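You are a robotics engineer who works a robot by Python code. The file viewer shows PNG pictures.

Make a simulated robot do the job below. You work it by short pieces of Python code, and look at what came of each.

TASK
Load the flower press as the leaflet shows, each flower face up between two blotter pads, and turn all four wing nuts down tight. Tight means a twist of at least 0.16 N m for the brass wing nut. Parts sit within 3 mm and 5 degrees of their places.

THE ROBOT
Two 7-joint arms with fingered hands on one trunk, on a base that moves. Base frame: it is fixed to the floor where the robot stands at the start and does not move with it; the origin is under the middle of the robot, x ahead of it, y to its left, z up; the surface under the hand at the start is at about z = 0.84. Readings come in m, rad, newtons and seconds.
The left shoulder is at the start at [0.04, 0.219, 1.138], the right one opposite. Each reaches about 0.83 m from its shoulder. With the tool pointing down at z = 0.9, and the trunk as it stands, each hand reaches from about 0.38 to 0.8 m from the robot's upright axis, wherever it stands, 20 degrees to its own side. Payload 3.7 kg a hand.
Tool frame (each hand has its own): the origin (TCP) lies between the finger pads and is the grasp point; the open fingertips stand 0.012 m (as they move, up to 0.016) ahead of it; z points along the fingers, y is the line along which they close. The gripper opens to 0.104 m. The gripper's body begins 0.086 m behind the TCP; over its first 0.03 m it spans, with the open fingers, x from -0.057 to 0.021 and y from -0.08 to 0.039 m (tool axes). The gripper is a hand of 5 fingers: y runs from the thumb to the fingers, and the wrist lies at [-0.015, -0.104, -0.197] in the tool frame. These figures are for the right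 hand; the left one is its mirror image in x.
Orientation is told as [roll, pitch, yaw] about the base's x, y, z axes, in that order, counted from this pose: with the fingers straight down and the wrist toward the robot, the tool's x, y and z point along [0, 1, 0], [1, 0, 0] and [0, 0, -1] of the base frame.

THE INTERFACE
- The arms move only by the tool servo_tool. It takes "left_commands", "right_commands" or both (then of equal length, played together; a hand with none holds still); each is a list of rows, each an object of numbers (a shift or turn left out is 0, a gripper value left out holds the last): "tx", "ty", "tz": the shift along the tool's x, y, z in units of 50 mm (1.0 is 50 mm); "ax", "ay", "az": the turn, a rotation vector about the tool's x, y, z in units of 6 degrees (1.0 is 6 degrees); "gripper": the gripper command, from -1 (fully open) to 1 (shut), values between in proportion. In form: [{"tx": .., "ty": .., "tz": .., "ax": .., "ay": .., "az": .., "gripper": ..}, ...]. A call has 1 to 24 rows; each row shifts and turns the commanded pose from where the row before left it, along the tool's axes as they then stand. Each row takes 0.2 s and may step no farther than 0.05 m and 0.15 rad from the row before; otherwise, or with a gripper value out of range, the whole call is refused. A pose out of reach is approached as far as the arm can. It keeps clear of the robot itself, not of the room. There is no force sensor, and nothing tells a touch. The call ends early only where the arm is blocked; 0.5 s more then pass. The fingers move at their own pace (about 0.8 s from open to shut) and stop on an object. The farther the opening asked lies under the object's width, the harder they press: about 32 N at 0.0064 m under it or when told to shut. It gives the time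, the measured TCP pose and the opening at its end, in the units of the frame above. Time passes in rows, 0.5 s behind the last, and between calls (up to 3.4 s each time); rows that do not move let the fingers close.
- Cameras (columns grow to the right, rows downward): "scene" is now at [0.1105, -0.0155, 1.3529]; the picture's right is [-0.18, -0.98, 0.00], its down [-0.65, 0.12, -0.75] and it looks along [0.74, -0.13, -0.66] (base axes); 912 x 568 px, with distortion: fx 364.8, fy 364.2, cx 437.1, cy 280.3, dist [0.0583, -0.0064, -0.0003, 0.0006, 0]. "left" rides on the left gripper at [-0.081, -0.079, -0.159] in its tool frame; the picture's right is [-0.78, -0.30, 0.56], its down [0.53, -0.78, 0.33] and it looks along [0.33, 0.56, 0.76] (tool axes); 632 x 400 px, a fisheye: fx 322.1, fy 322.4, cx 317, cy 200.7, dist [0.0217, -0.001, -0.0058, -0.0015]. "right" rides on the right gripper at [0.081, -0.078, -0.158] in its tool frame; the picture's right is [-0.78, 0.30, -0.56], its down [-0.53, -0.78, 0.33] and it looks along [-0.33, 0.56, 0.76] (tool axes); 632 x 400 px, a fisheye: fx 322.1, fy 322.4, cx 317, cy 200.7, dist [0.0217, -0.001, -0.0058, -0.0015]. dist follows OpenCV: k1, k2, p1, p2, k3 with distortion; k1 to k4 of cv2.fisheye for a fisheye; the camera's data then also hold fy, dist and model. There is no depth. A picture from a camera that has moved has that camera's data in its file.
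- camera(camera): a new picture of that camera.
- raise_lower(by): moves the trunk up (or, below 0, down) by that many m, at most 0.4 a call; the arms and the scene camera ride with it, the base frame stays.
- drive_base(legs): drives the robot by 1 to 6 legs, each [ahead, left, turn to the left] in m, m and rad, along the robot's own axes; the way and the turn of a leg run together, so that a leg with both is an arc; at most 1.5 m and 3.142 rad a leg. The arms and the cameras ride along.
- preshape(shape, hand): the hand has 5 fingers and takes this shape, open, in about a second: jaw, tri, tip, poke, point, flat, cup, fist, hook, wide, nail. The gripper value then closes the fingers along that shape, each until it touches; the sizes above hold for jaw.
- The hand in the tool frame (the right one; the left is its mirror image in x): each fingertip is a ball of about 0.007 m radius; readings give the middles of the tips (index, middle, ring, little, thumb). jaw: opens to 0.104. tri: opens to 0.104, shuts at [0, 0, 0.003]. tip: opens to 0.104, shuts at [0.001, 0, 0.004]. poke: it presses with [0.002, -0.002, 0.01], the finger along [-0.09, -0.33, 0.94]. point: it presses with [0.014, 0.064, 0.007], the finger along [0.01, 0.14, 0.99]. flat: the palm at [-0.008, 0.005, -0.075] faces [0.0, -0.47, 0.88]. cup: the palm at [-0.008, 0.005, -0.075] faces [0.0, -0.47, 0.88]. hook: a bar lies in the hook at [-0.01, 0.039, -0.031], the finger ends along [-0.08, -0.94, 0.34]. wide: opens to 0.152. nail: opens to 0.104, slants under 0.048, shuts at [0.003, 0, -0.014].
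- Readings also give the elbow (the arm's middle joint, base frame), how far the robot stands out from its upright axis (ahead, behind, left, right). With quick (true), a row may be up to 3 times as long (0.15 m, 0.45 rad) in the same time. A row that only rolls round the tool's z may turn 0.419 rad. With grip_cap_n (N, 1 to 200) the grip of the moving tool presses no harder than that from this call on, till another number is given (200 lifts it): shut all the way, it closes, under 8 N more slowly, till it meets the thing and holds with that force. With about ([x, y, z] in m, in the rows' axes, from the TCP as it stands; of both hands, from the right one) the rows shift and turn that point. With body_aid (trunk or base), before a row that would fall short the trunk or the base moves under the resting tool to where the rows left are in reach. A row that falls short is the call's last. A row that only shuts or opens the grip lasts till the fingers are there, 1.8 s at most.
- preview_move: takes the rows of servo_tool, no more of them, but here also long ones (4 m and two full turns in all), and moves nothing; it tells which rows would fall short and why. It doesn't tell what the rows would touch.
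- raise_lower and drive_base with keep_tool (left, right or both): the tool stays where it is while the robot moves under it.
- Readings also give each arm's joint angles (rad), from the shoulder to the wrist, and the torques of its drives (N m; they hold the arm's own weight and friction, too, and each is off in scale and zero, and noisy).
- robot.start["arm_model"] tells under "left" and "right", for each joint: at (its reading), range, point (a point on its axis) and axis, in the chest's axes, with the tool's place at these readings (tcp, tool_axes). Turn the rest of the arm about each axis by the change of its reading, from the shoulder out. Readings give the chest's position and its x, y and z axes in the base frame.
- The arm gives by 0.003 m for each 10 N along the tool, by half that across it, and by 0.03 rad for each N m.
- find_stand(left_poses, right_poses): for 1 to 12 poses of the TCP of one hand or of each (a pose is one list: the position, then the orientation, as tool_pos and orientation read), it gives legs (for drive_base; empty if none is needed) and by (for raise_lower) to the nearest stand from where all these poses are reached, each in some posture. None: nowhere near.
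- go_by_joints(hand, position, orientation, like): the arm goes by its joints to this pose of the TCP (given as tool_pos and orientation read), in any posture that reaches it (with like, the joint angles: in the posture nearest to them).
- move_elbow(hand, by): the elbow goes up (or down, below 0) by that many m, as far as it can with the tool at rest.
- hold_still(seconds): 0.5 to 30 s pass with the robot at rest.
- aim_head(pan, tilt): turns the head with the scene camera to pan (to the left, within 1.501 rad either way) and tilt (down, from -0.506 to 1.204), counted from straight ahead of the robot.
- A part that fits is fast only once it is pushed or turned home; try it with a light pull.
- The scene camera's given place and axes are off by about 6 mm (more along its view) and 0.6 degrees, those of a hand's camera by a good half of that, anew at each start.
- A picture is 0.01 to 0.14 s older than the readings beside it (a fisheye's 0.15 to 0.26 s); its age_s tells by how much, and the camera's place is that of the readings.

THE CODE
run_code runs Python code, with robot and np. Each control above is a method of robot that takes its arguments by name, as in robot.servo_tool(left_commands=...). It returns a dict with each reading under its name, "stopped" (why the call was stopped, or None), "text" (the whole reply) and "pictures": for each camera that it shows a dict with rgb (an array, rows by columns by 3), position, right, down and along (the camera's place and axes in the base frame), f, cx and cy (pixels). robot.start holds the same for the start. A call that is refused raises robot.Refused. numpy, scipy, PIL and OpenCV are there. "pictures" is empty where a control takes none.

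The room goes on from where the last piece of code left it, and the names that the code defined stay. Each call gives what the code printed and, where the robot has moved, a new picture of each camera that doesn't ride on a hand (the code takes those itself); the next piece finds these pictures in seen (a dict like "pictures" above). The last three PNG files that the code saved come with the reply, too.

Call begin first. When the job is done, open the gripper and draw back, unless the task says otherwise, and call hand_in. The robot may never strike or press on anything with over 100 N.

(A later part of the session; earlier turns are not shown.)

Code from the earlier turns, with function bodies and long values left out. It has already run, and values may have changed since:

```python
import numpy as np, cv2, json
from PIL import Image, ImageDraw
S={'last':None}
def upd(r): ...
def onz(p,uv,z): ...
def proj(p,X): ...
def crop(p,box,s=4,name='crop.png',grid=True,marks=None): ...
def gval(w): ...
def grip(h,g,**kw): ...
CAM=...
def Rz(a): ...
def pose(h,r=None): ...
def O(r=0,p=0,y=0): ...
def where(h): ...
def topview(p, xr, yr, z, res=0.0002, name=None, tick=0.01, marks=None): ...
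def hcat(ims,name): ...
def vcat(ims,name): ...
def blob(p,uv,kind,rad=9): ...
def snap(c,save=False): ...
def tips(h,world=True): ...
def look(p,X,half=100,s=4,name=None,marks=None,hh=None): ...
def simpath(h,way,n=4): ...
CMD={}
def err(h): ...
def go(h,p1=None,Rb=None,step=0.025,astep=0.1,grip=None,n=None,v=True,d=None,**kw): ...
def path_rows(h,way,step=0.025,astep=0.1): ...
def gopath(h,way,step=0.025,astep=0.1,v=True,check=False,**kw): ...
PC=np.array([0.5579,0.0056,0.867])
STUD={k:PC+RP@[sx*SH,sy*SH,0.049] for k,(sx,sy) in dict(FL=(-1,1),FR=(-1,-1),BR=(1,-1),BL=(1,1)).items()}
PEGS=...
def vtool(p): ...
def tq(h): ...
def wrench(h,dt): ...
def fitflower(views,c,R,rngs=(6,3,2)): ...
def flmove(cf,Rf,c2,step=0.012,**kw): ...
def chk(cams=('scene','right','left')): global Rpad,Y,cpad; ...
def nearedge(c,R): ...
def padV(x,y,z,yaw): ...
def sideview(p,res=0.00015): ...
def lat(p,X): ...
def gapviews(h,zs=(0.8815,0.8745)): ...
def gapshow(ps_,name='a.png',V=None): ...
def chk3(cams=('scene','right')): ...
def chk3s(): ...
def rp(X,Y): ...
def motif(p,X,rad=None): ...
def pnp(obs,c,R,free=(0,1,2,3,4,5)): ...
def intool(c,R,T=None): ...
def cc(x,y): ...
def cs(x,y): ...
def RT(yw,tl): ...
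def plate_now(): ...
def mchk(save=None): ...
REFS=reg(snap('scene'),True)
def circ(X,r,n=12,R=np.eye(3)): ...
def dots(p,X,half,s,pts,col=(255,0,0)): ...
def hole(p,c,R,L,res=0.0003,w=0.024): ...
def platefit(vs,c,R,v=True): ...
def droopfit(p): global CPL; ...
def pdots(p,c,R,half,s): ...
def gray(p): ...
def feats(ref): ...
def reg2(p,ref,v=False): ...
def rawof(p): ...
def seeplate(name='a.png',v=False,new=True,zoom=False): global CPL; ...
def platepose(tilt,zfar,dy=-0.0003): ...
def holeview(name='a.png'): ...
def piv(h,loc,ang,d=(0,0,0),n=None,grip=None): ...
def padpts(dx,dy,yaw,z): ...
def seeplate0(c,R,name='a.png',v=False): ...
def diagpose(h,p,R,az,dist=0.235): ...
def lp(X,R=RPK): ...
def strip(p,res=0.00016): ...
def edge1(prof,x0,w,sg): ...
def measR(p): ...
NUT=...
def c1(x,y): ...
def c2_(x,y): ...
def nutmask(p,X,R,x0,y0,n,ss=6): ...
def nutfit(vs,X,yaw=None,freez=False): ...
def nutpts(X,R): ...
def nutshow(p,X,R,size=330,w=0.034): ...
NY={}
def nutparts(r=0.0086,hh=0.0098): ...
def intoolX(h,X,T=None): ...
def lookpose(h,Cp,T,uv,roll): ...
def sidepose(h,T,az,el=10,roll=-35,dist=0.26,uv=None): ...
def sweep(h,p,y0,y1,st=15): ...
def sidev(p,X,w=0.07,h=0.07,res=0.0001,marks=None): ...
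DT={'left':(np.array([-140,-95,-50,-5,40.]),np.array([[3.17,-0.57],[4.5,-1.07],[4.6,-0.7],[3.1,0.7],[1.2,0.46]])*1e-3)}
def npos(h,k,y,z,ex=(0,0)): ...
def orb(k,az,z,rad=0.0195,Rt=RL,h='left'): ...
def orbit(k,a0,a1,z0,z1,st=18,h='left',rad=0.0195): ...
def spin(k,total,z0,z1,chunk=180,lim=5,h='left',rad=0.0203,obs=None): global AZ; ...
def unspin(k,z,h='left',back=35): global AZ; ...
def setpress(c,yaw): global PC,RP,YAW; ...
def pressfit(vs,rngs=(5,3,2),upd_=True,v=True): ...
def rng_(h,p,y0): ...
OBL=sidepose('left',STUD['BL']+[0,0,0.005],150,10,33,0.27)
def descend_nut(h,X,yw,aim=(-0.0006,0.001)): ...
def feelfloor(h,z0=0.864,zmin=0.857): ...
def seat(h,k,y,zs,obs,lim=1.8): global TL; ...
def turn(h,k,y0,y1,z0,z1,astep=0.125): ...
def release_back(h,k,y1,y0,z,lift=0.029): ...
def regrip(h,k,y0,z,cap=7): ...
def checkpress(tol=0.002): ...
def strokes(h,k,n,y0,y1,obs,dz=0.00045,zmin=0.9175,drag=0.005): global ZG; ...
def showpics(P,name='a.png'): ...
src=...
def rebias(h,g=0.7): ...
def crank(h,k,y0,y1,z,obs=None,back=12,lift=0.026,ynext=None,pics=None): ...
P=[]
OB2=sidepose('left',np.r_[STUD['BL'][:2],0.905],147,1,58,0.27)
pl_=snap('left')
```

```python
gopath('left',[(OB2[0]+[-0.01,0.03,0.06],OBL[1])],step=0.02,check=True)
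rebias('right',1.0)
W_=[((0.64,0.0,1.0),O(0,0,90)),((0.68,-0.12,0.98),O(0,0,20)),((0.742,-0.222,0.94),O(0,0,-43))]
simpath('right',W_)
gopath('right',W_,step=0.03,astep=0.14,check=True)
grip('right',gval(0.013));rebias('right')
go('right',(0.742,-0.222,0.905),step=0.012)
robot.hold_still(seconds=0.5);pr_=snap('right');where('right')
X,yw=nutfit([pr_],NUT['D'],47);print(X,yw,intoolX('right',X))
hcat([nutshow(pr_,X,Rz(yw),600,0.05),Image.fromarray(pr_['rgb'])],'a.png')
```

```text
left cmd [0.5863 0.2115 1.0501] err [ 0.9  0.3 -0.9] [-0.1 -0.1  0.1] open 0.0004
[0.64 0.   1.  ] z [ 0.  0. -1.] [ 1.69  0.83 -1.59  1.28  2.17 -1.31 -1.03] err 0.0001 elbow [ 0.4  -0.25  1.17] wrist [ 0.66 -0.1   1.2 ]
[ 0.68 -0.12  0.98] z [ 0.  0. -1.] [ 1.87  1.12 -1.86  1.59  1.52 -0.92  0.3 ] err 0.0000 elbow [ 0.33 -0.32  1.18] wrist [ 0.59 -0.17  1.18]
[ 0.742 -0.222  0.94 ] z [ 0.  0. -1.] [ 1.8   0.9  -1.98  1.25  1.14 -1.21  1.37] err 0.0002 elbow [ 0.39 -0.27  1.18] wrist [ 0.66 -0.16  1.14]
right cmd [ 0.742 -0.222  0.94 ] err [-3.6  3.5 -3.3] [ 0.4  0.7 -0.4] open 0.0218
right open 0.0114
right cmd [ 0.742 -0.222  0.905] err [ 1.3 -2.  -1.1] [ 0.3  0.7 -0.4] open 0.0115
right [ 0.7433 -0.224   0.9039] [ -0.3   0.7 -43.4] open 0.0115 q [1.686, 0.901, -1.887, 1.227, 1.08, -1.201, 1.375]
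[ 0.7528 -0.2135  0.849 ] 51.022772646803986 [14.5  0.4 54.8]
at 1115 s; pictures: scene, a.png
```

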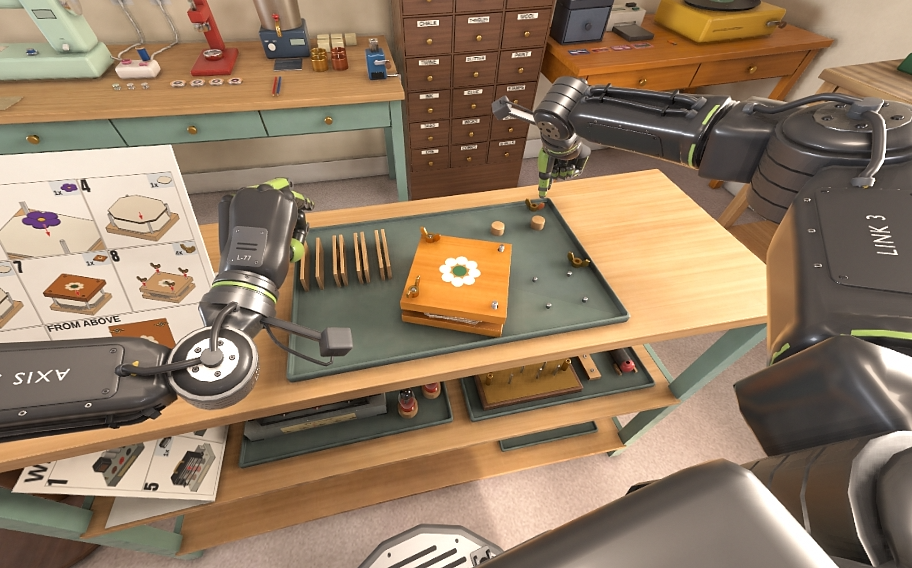

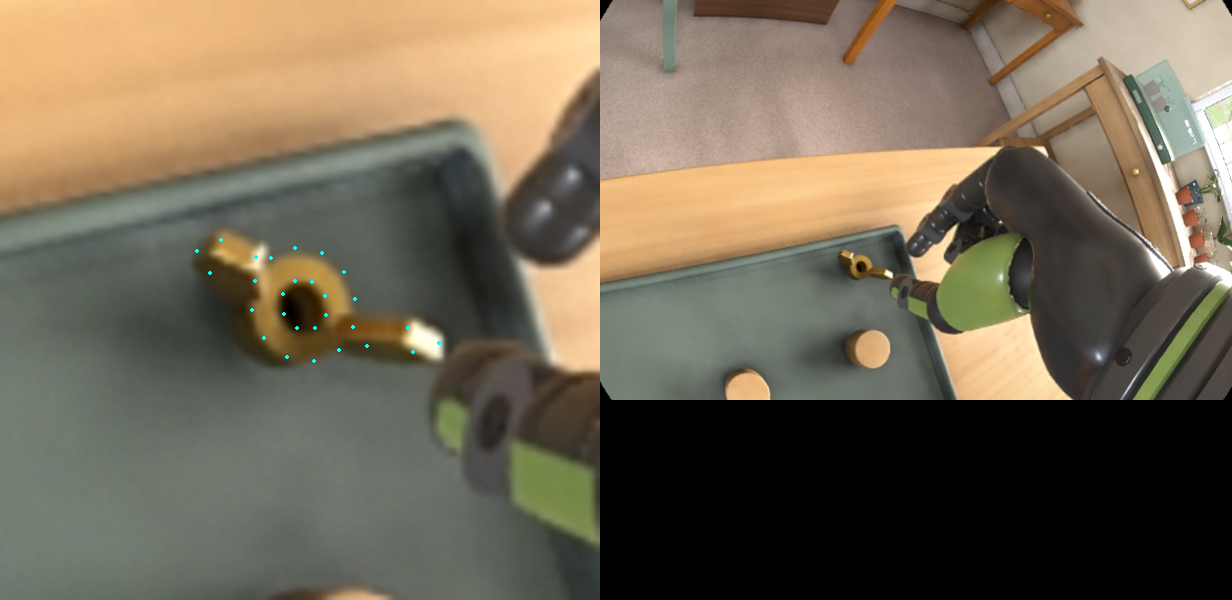

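```python
go('right',(0.7425,-0.2228,0.882),O(0,0,-40),step=0.008);rebias('right',0.5)
T=tq('right');go('right',(0.7425,-0.2235,0.8672),step=0.005);print(wrench('right',tq('right')-T))
robot.hold_still(seconds=0.5);pr_=snap('right')
X,yw=nutfit([pr_],X,50);print(X,yw,intoolX('right',X))
nutshow(pr_,X,Rz(yw),700,0.05).save('a.png')
```

```text
right cmd [ 0.7425 -0.2228  0.882 ] err [ 0.9 -1.   1.1] [ 0.4  0.7 -0.9] open 0.0115
right cmd [ 0.7425 -0.2235  0.8672] err [-1.4  0.4 -0.4] [ 0.4  0.7 -0.9] open 0.0115
[-0.5496  0.2785  0.8186]
[ 0.7532 -0.2122  0.849 ] 50.0846758046889 [16.1  2.3 17.7]
at 1117 s; pictures: scene, a.png
```

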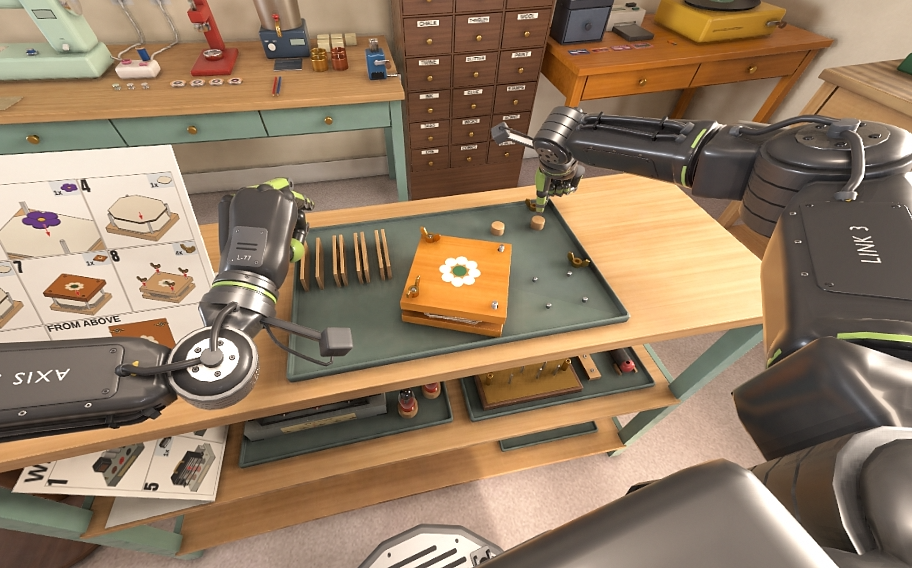

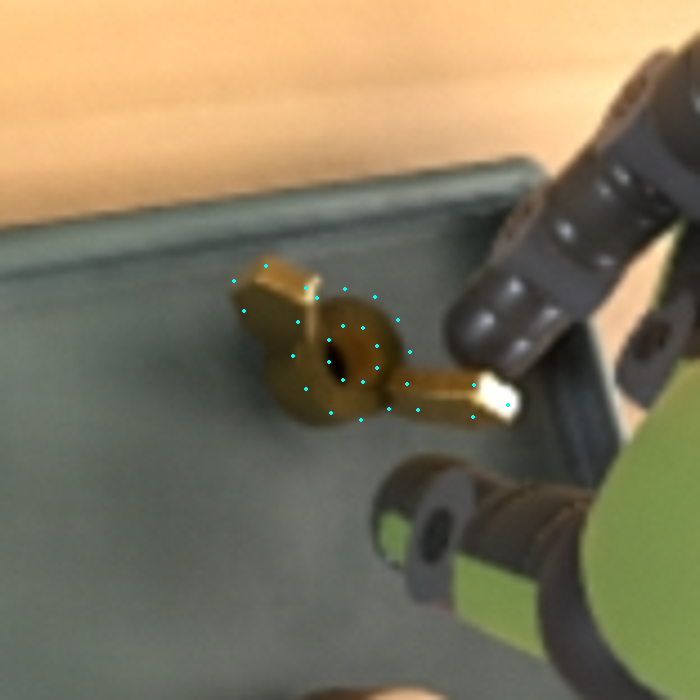

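```python
go('right',d=CMD['right'][1]@np.array([0.0014,0.0014,0]),n=1)
grip('right',1,grip_cap_n=6)
robot.hold_still(seconds=0.5);p0_=snap('right');print(tips('right',False)[[0,4]])
X1,y1=nutfit([p0_],X,50);print(X1,y1,intoolX('right',X1))
if S['last']['right_opening']<0.006 and abs(y1-50)<15:
    go('right',d=(-0.0175,0.0105,0.0005),step=0.003)
    robot.hold_still(seconds=0.5);p1_=snap('right')
    grip('right',gval(0.012))
    go('right',d=(0,0,0.035),step=0.01)
    robot.hold_still(seconds=0.5);p2_=snap('right');X2,y2=nutfit([p2_],X+[-0.0175,0.0105,0],50);print(X2,y2)
    hcat([nutshow(p0_,X1,Rz(y1),600,0.05),nutshow(p1_,X2,Rz(y2),600,0.05),nutshow(p2_,X2,Rz(y2),600,0.05)],'a.png')
else: nutshow(p0_,X1,Rz(y1),600,0.05).save('a.png')
```

```text
right cmd [ 0.7445 -0.2233  0.8672] err [-1.  -0.5 -0.8] [ 0.4  0.7 -0.9] open 0.0115
right open 0.0008
[[ 0.0023  0.0083  0.0049]
 [ 0.0008 -0.0068  0.0034]]
[ 0.7533 -0.213   0.849 ] 53.551484948949664 [14.6  0.6 17.6]
right cmd [ 0.727  -0.2128  0.8677] err [-0.1 -1.5 -0. ] [ 0.4  0.7 -0.9] open 0.0
right open 0.0123
right cmd [ 0.727  -0.2128  0.9027] err [-1.4 -0.4 -0.1] [ 0.4  0.6 -0.7] open 0.0102
[ 0.734  -0.2007  0.849 ] 56.660430207440434
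at 1126 s; pictures: scene, a.png
```

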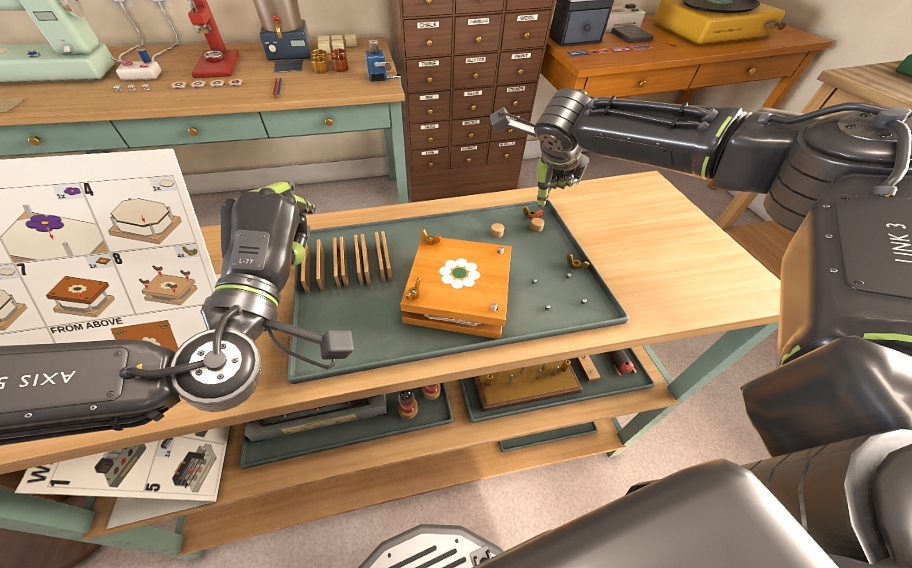

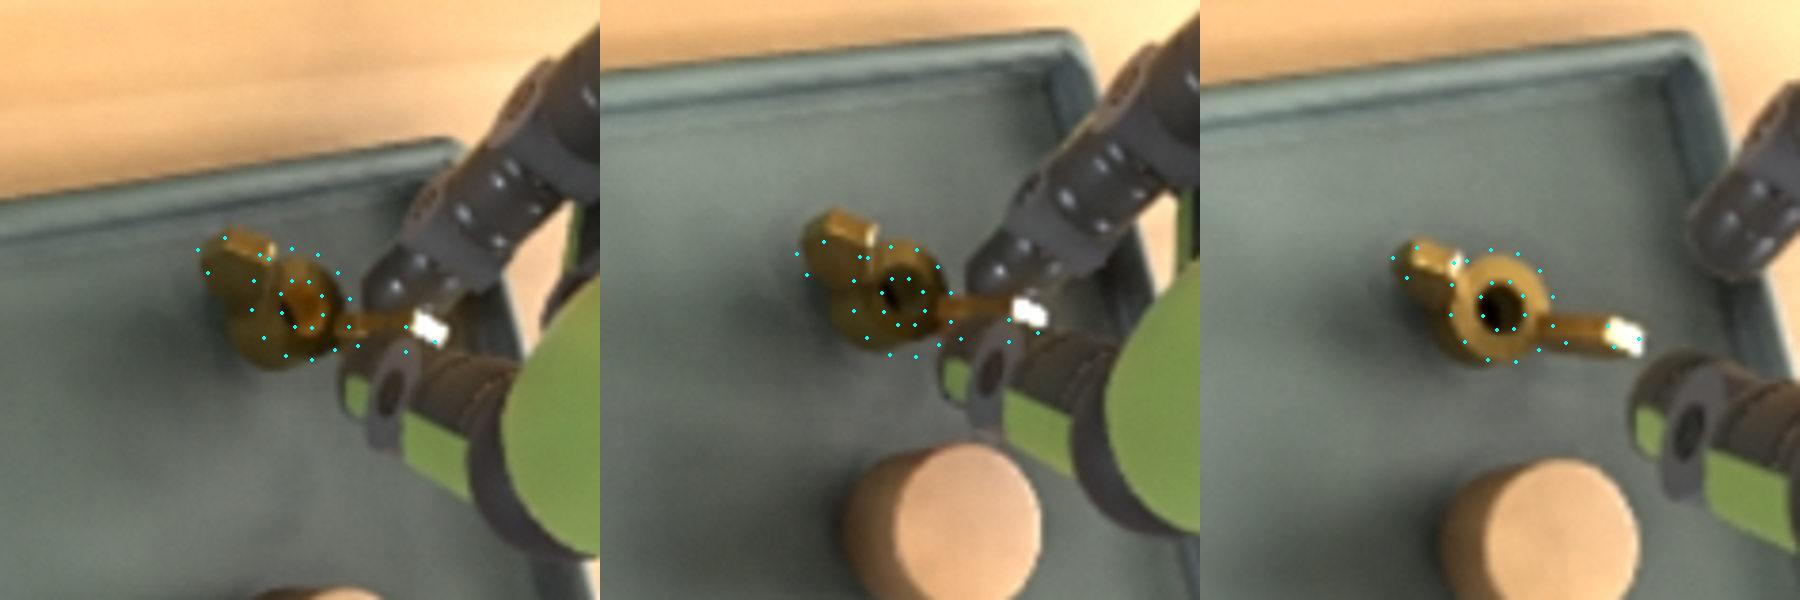

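```python
NUT['D'],NY['D']=X2,y2
gopath('right',[((0.70,-0.21,0.93),O(0,0,-45)),((0.593,-0.215,0.93),O(0,0,-51))],step=0.025,check=True);rebias('right')
go('right',(0.593,-0.215,0.90),step=0.01)
robot.hold_still(seconds=0.5);pr_=snap('right')
X,yw=nutfit([pr_],np.r_[NUT['C'][:2],0.849],39);print(X,yw,intoolX('right',X));where('right')
hcat([nutshow(pr_,X,Rz(yw),600,0.05),Image.fromarray(pr_['rgb'])],'a.png')
```

```text
right cmd [ 0.593 -0.215  0.93 ] err [-2.2  2.1  0.6] [ 0.2  0.5 -0.7] open 0.0102
right cmd [ 0.593 -0.215  0.9  ] err [-0.8 -2.4 -0.9] [ 0.3  0.6 -0.6] open 0.0102
[ 0.5837 -0.2221  0.849 ] 75.42360027601873 [-9.3 -1.1 50.2]
right [ 0.5922 -0.2174  0.8991] [ -0.3   0.6 -51.6] open 0.0102 q [1.777, 1.248, -1.951, 1.925, 0.935, -1.496, 1.792]
at 1130 s; pictures: scene, a.png
```

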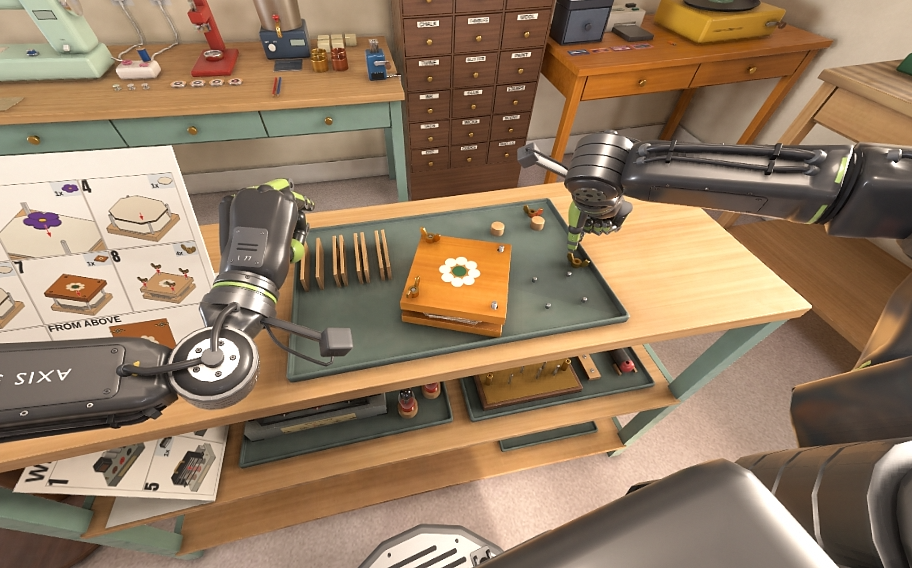

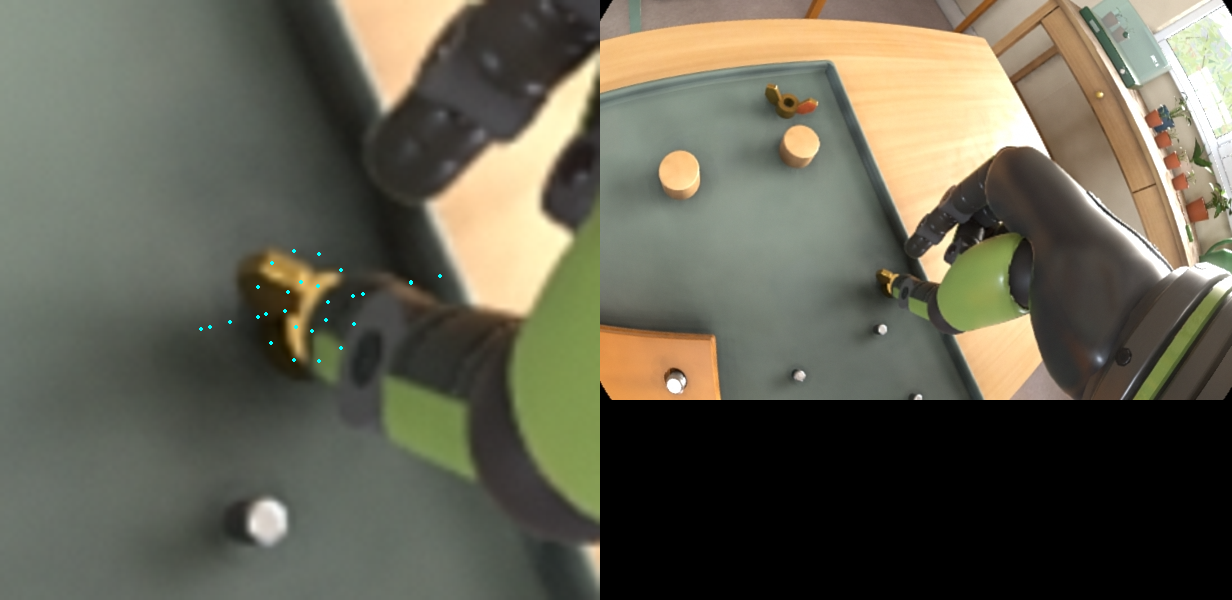

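```python
R_=CMD['right'][1];p0_=CMD['right'][0].copy()
go('right',d=R_@np.array([-0.026,0,0]),step=0.012)
robot.hold_still(seconds=0.5);pr_=snap('right')
X,yw=nutfit([pr_],np.r_[NUT['C'][:2],0.849],39);print(X,yw,intoolX('right',X))
ims=[nutshow(pr_,X,Rz(yw),600,0.05)]
assert abs(yw-39)<8 and np.linalg.norm((X-NUT['C'])[:2])<0.005
Wp=X+0.015*np.array([np.cos(np.radians(yw)),np.sin(np.radians(yw)),0])
go('right',np.r_[Wp[:2],0.895],O(0,0,yw-90),step=0.012);rebias('right',0.5)
go('right',np.r_[Wp[:2],0.882],step=0.006);rebias('right',0.4)
T=tq('right');go('right',np.r_[Wp[:2],0.8672],step=0.005);print(wrench('right',tq('right')-T))
robot.hold_still(seconds=0.5);pr_=snap('right');print(intoolX('right',X))
ims.append(nutshow(pr_,X,Rz(yw),600,0.05));hcat(ims,'a.png')
```

```text
right cmd [ 0.5728 -0.2314  0.9   ] err [ 1.3 -3.3 -0. ] [ 0.3  0.4 -0.6] open 0.0102
[ 0.577  -0.2268  0.849 ] 39.61082213339441 [ 7.3 -3.9 51. ]
Traceback (most recent call last):
  File "code197", line 6, in <module>
    assert abs(yw-39)<8 and np.linalg.norm((X-NUT['C'])[:2])<0.005
           ^^^^^^^^^^^^^^^^^^^^^^^^^^^^^^^^^^^^^^^^^^^^^^^^^^^^^^^
AssertionError
at 1131 s; pictures: scene
```

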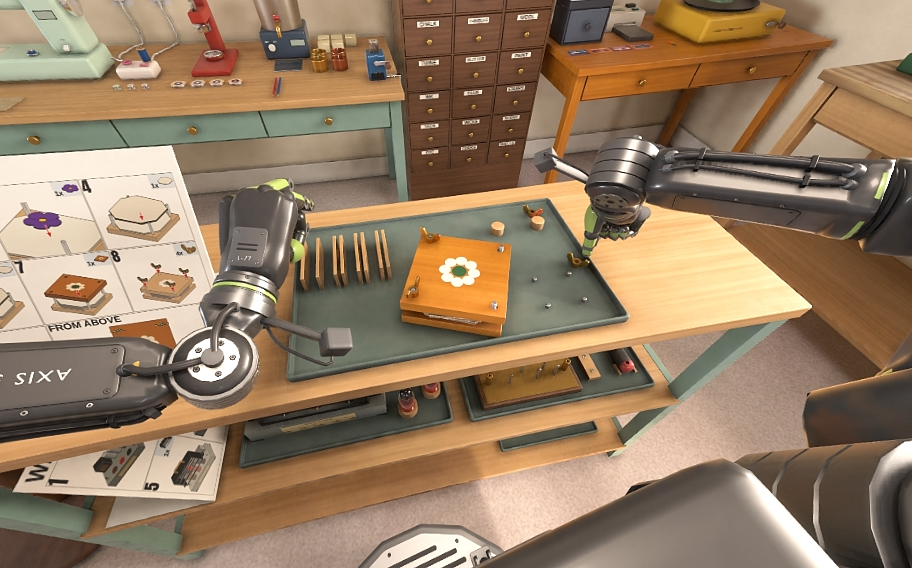

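```python
hcat([nutshow(pr_,X,Rz(yw),600,0.05),dots(pr_,X+[0,0.02,0],120,2.5,np.array(list(PEGS)),(255,0,0))],'a.png');print(PEGS)
pk=[blob(pr_,proj(pr_,Q),'peg',12) for Q in PEGS];print([None if b is None else ((onz(pr_,b,Q[2])-Q)*1000).round(1) for b,Q in zip(pk,PEGS)])
```

```text
[array([ 0.5599, -0.1354,  0.8551]), array([ 0.5588, -0.2003,  0.8553]), array([ 0.4998, -0.1341,  0.8556]), array([ 0.4987, -0.199 ,  0.8555])]
[array([-4.3, -0.2,  0. ]), array([-4.3, -1. ,  0. ]), None, None]
at 1131 s; pictures: a.png
```

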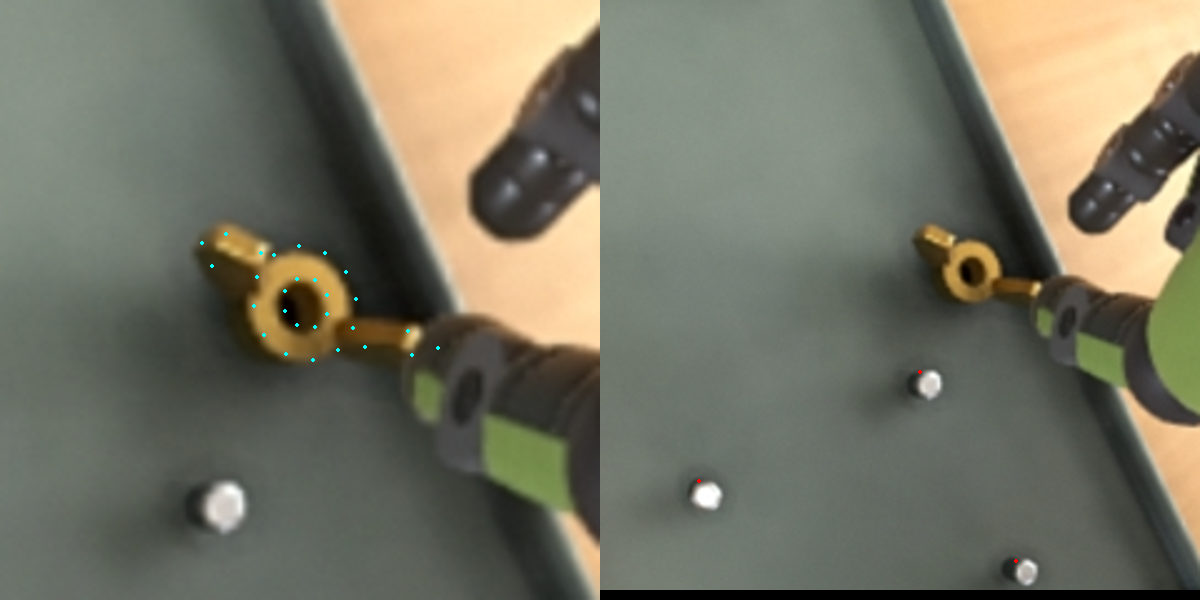

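```python
ps_=snap('scene');q=reg2(ps_,REFS,True)
for nm,p in (('ref',REFS),('raw',ps_),('reg',q)):
    pk=[blob(p,proj(p,Q),'peg',9) for Q in PEGS];print(nm,[None if b is None else ((onz(p,b,Q[2])-Q)*1000).round(1)[:2].tolist() for b,Q in zip(pk,PEGS)])
A_=np.array(topview(REFS,(0.40,0.82),(-0.32,0.34),0.85,0.0007,tick=0.05));B_=np.array(topview(q,(0.40,0.82),(-0.32,0.34),0.85,0.0007,tick=0.05))
g=lambda a:cv2.cvtColor(a,cv2.COLOR_RGB2GRAY)
Image.fromarray(np.dstack([g(A_),g(B_),g(B_)])).resize((1414,900)).save('a.png')
```

```text
reg2 scene [-0.8 -0.5 -1.2 -1.4 -0.5 -1.7] 319 20 0.24
ref [[-0.5, 1.5], [-0.3, 0.9], [-0.7, -0.4], [-0.6, 0.4]]
raw [[-1.6, -1.0], [-0.7, -0.9], [-1.3, -0.6], [-1.0, -0.9]]
reg [[-1.7, -0.1], [-0.6, -0.1], [-1.3, 0.1], [-0.9, -0.3]]
at 1131 s; pictures: a.png
```

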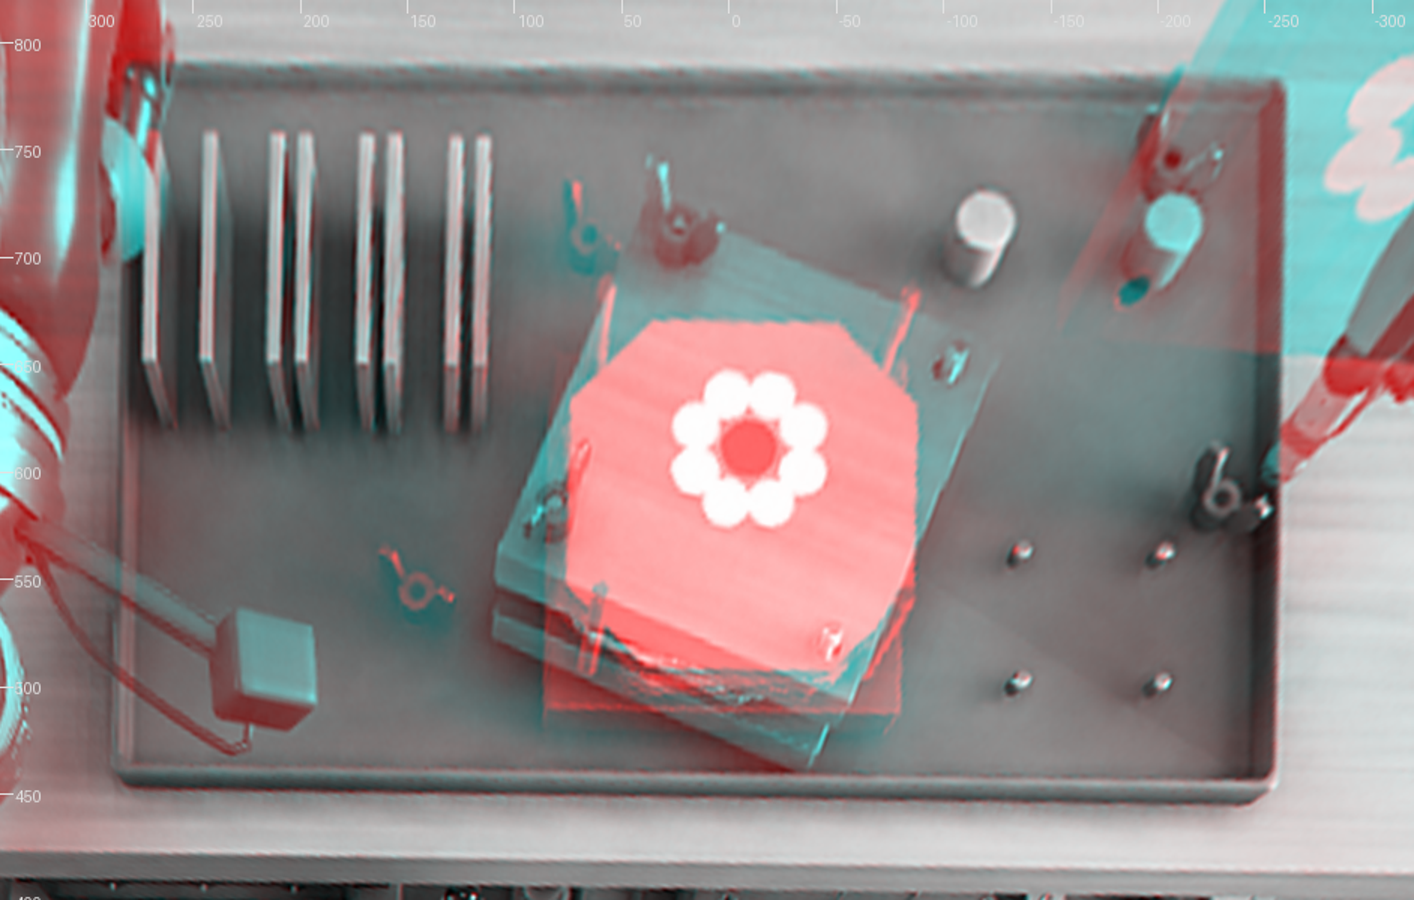

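```python
rebias('right',1.0)
Wp=X+0.015*np.array([np.cos(np.radians(yw)),np.sin(np.radians(yw)),0])
go('right',np.r_[Wp[:2],0.895],O(0,0,yw-90),step=0.012)
T=tq('right');go('right',np.r_[Wp[:2],0.8672],step=0.005);print(wrench('right',tq('right')-T))
robot.hold_still(seconds=0.5);pr_=snap('right');print(intoolX('right',X))
pk=[blob(pr_,proj(pr_,Q-[0.004,0,0]),'peg',12) for Q in PEGS[:2]];print([None if b is None else ((onz(pr_,b,Q[2])-Q)*1000).round(1) for b,Q in zip(pk,PEGS)])
hcat([nutshow(pr_,X,Rz(yw),700,0.06),look(snap('scene'),X,35,10)],'a.png')
```

```text
right cmd [ 0.5886 -0.2173  0.895 ] err [-0.6 -0.6  0.9] [ 0.3  0.7 -0.6] open 0.0102
right cmd [ 0.5886 -0.2173  0.8672] err [-0.8  1.1  1.9] [ 0.3  0.7 -0.6] open 0.0102
[-1.403   0.7531  1.5835]
[-14.9   1.7  20.2]
[array([-0.7,  0.4,  0. ]), array([-0.8, -0.2,  0. ])]
at 1134 s; pictures: scene, a.png
```

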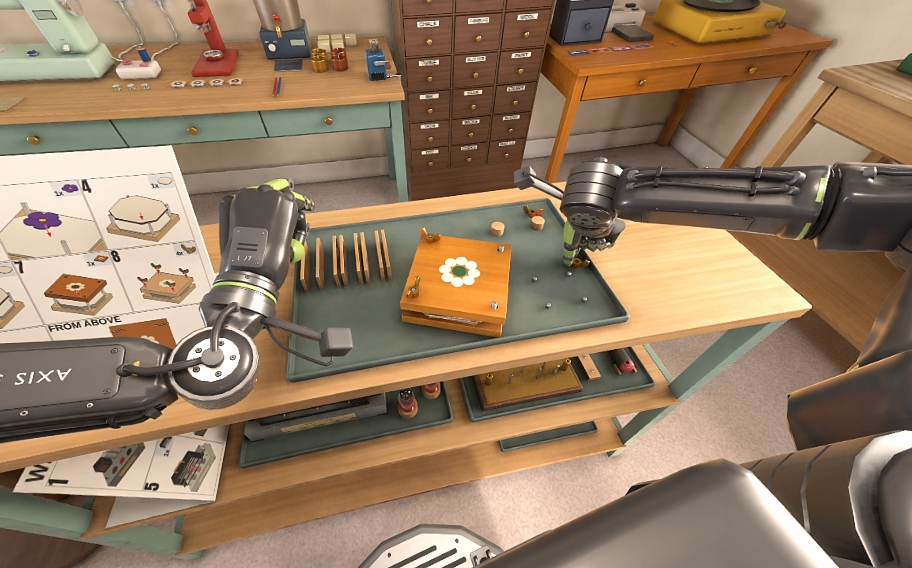

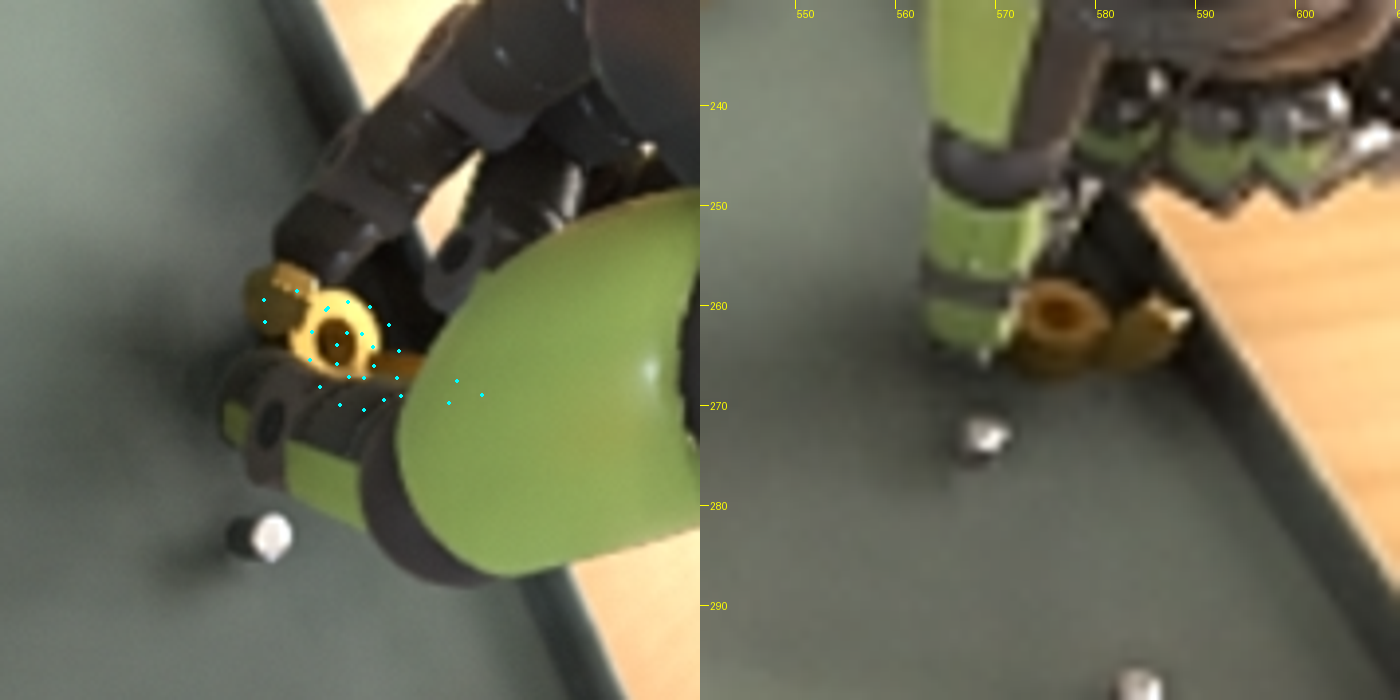

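```python
u0=proj(pr_,X+[0,0,0.01]);h_=int(0.06*322.1/np.linalg.norm(X-pr_['position']))
uh=(int(u0[0]-h_)+337/(700/2/h_)-.5,int(u0[1]-h_)+340/(700/2/h_)-.5);Xh=onz(pr_,uh,0.8598);d=intoolX('right',Xh);print(Xh,d)
go('right',d=CMD['right'][1]@np.array([d[0]*1e-3+0.0148,d[1]*1e-3-0.0007,0])*[1,1,0]+[0,0,-0.001],step=0.002)
robot.hold_still(seconds=0.5);p0_=snap('right')
grip('right',1,grip_cap_n=6)
robot.hold_still(seconds=0.5);p1_=snap('right');print(tips('right',False)[[0,4]])
hcat([crop(q,(270,205,380,315),6,None) for q in (p0_,p1_)],'a.png')
```

```text
[ 0.5809 -0.2242  0.8598] [-10.3   2.    9.3]
right cmd [ 0.5928 -0.2154  0.8662] err [-1.8  1.8  0.6] [ 0.4  0.7 -0.7] open 0.0102
right open 0.0003
[[ 0.0019  0.0059  0.0048]
 [-0.0001 -0.0079  0.0028]]
at 1137 s; pictures: scene, a.png
```

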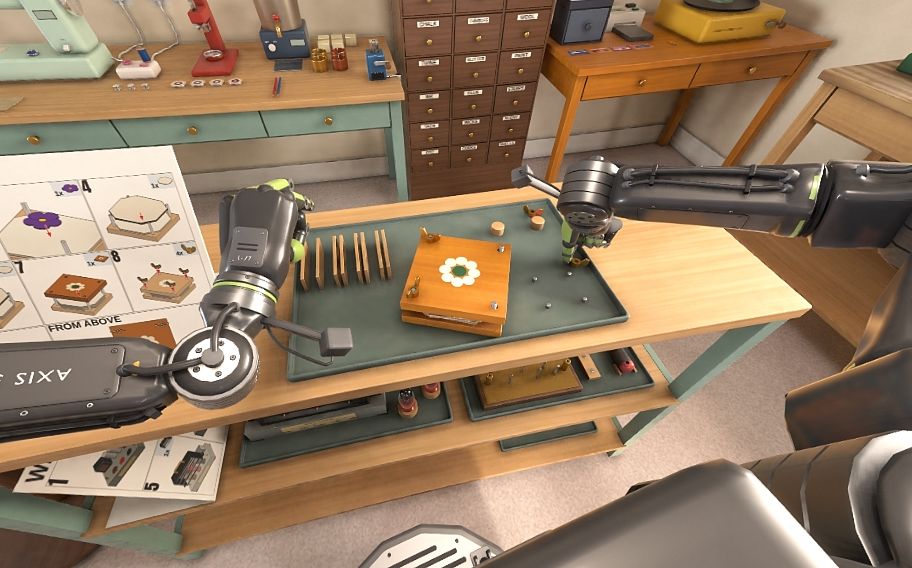

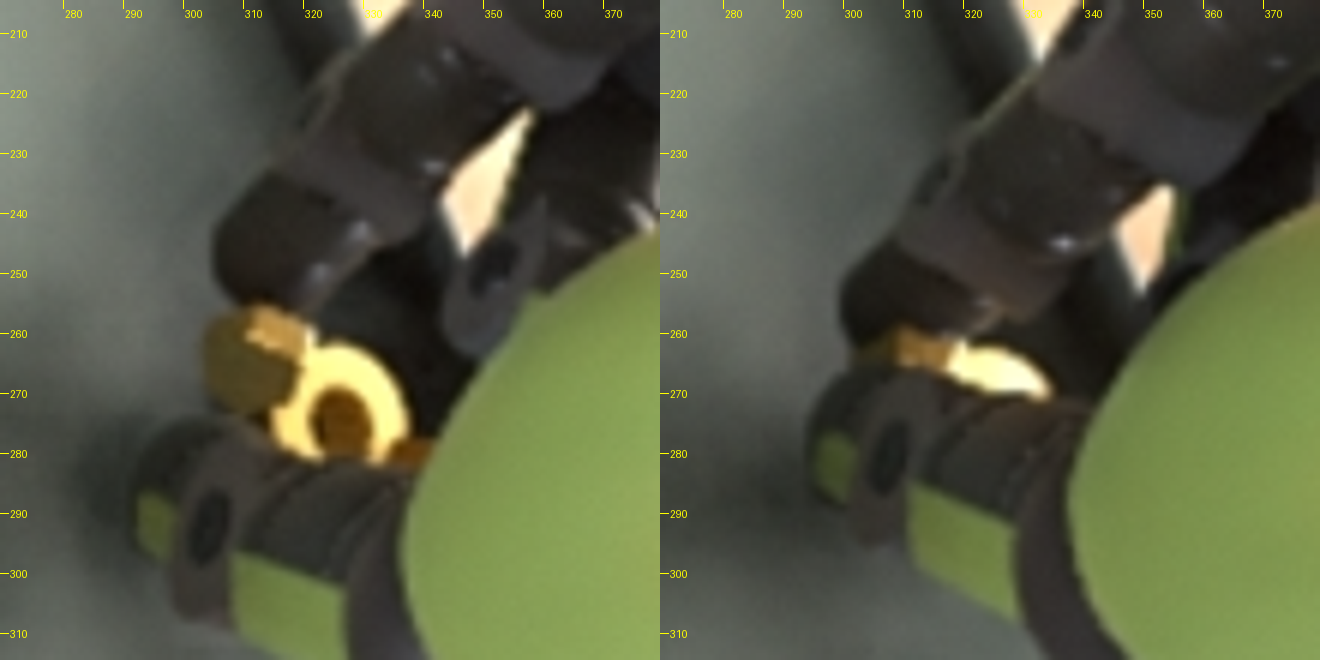

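```python
go('right',d=(0.028,0.026,0.0005),step=0.003)
grip('right',gval(0.012))
go('right',d=(0,0,0.04),step=0.01)
go('right',(0.609,-0.198,0.95),step=0.02)
upd(robot.preshape(shape='tri',hand='right'));grip('right',gval(0.024),grip_cap_n=7)
go('right',(0.609,-0.198,0.91),step=0.012);rebias('right')
upd(robot.hold_still(seconds=1.0));pr_=snap('right')
X,yw=nutfit([pr_],np.r_[0.609,-0.198,0.849]);print(X,yw,intoolX('right',X))
hcat([nutshow(pr_,X,Rz(yw),600,0.05),Image.fromarray(pr_['rgb'])],'a.png')
```

```text
right cmd [ 0.6208 -0.1894  0.8667] err [-2.   1.8 -0.2] [ 0.3  0.7 -0.7] open 0.0003
right open 0.0105
right cmd [ 0.6208 -0.1894  0.9067] err [ 0.2  0.9 -0.5] [ 0.4  0.7 -0.7] open 0.0105
right cmd [ 0.609 -0.198  0.95 ] err [ 0.   1.  -0.7] [ 0.3  0.7 -0.7] open 0.0105
right open 0.0212
right cmd [ 0.609 -0.198  0.91 ] err [-0.   1.6 -0.2] [ 0.4  0.7 -0.8] open 0.0212
[ 0.6079 -0.198   0.849 ] 42.09983471491953 [-1.3  1.6 61.1]
at 1149 s; pictures: scene, a.png
```

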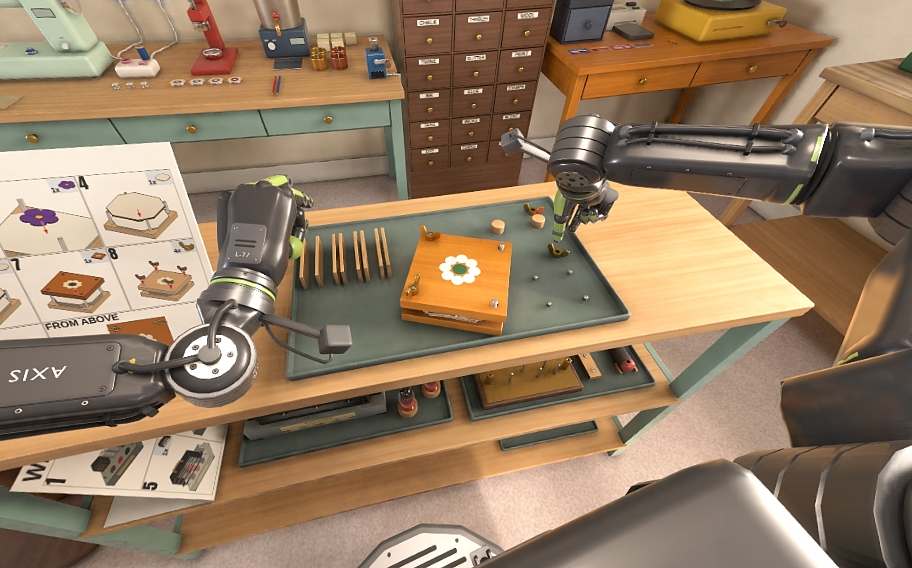

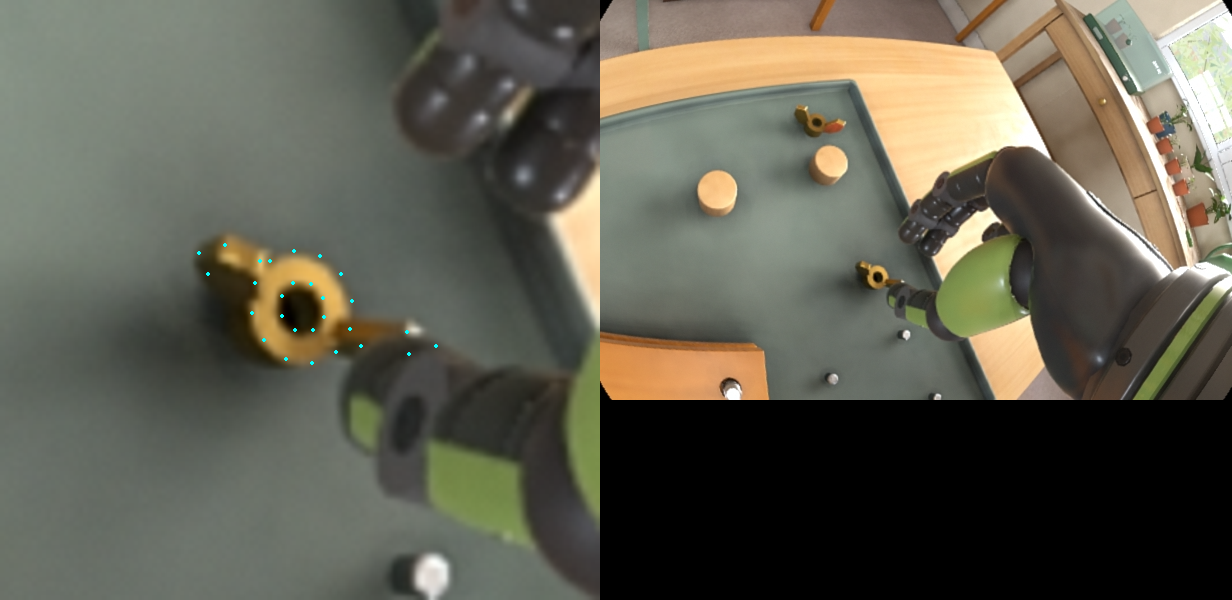

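```python
def pick(h,X,yw):
    go(h,None,O(0,0,yw-98))
    p,X2,y2=descend_nut(h,X,yw,aim=(0,0.001));rebias(h,0.6)
    d=intoolX(h,X2)*1e-3
    if np.abs(d[:2]-[0,0.001]).max()>0.0013:
        p,X2,y2=descend_nut(h,X2,y2,aim=(0,0.001))
    assert np.abs(intoolX(h,X2)[:2]-[0,1]).max()<3
    ok=feelfloor(h,0.865,0.857)
    robot.hold_still(seconds=0.5);p=snap(h);X3,y3=nutfit([p],X2,y2);print(X3,y3,intoolX(h,X3))
    assert ok
    go(h,d=(0,0,0.0018),n=1)
    grip(h,1,grip_cap_n=7)
    robot.hold_still(seconds=0.5);p0_=snap(h);print(tips(h,False)[[0,1,4]])
    go(h,d=(0,0,0.012),step=0.004)
    robot.hold_still(seconds=0.5);p1_=snap(h);print(tips(h,False)[[0,1,4]])
    hcat([crop(q,(260,200,370,310),5.5,None) for q in (p,p0_,p1_)],'a.png')
pick('right',X,yw)
```

```text
right cmd [ 0.609  -0.1968  0.9099] err [-0.   0.6 -1.2] [ 0.2  0.5 -0.6] open 0.0212
right cmd [ 0.6079 -0.1979  0.878 ] err [ 0.2  0.9 -0.6] [ 0.2  0.5 -0.6] open 0.0212
nut [ 0.6064 -0.1986  0.849 ] 41.2 [-2.2  0.6 28.4]
right cmd [ 0.606  -0.1983  0.878 ] err [-1.4  1.4  0.6] [ 0.2  0.5 -0.6] open 0.0212
nut [ 0.6073 -0.1982  0.849 ] 41.4 [ 1.7  2.8 29.6]
[ 0.6039 -0.199   0.8687] [-1.4  0.1  1.7]
0.865 [ 0.6035 -0.1977  0.8647] [ 1.5 -0.3 -2.1]
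0.864 [ 0.6034 -0.1982  0.8634] [ 0.5 -0.1 -0.3]
0.863 [ 0.6042 -0.1983  0.8626] [ 0.8 -0.2 -0.1]
0.862 [ 0.6046 -0.1965  0.8623] [ 0.4 -0.1 -0.4]
0.861 [ 0.6047 -0.1968  0.8619] [-0.1  0.4  0.7]
0.86 [ 0.6046 -0.1982  0.8615] [ 0.8 -0.7  0.1]
0.859 [ 0.6051 -0.1981  0.8613] [0.5 0.2 3.2]
[ 0.6052 -0.1993  0.849 ] 40.23268539704641 [-0.6  1.2 12.3]
right cmd [ 0.606  -0.1983  0.8608] err [ 0.2  1.3 -1. ] [ 0.2  0.6 -0.6] open 0.0239
right open 0.0066
[[ 0.0091  0.0113  0.0041]
 [-0.009   0.0073  0.0039]
 [ 0.0005 -0.0139  0.0033]]
right cmd [ 0.606  -0.1983  0.8728] err [-0.2 -0.1  1.3] [ 0.2  0.6 -0.5] open 0.0065
[[ 0.0091  0.0113  0.0041]
 [-0.009   0.0073  0.0039]
 [ 0.0005 -0.0139  0.0033]]
at 1163 s; pictures: scene, a.png
```

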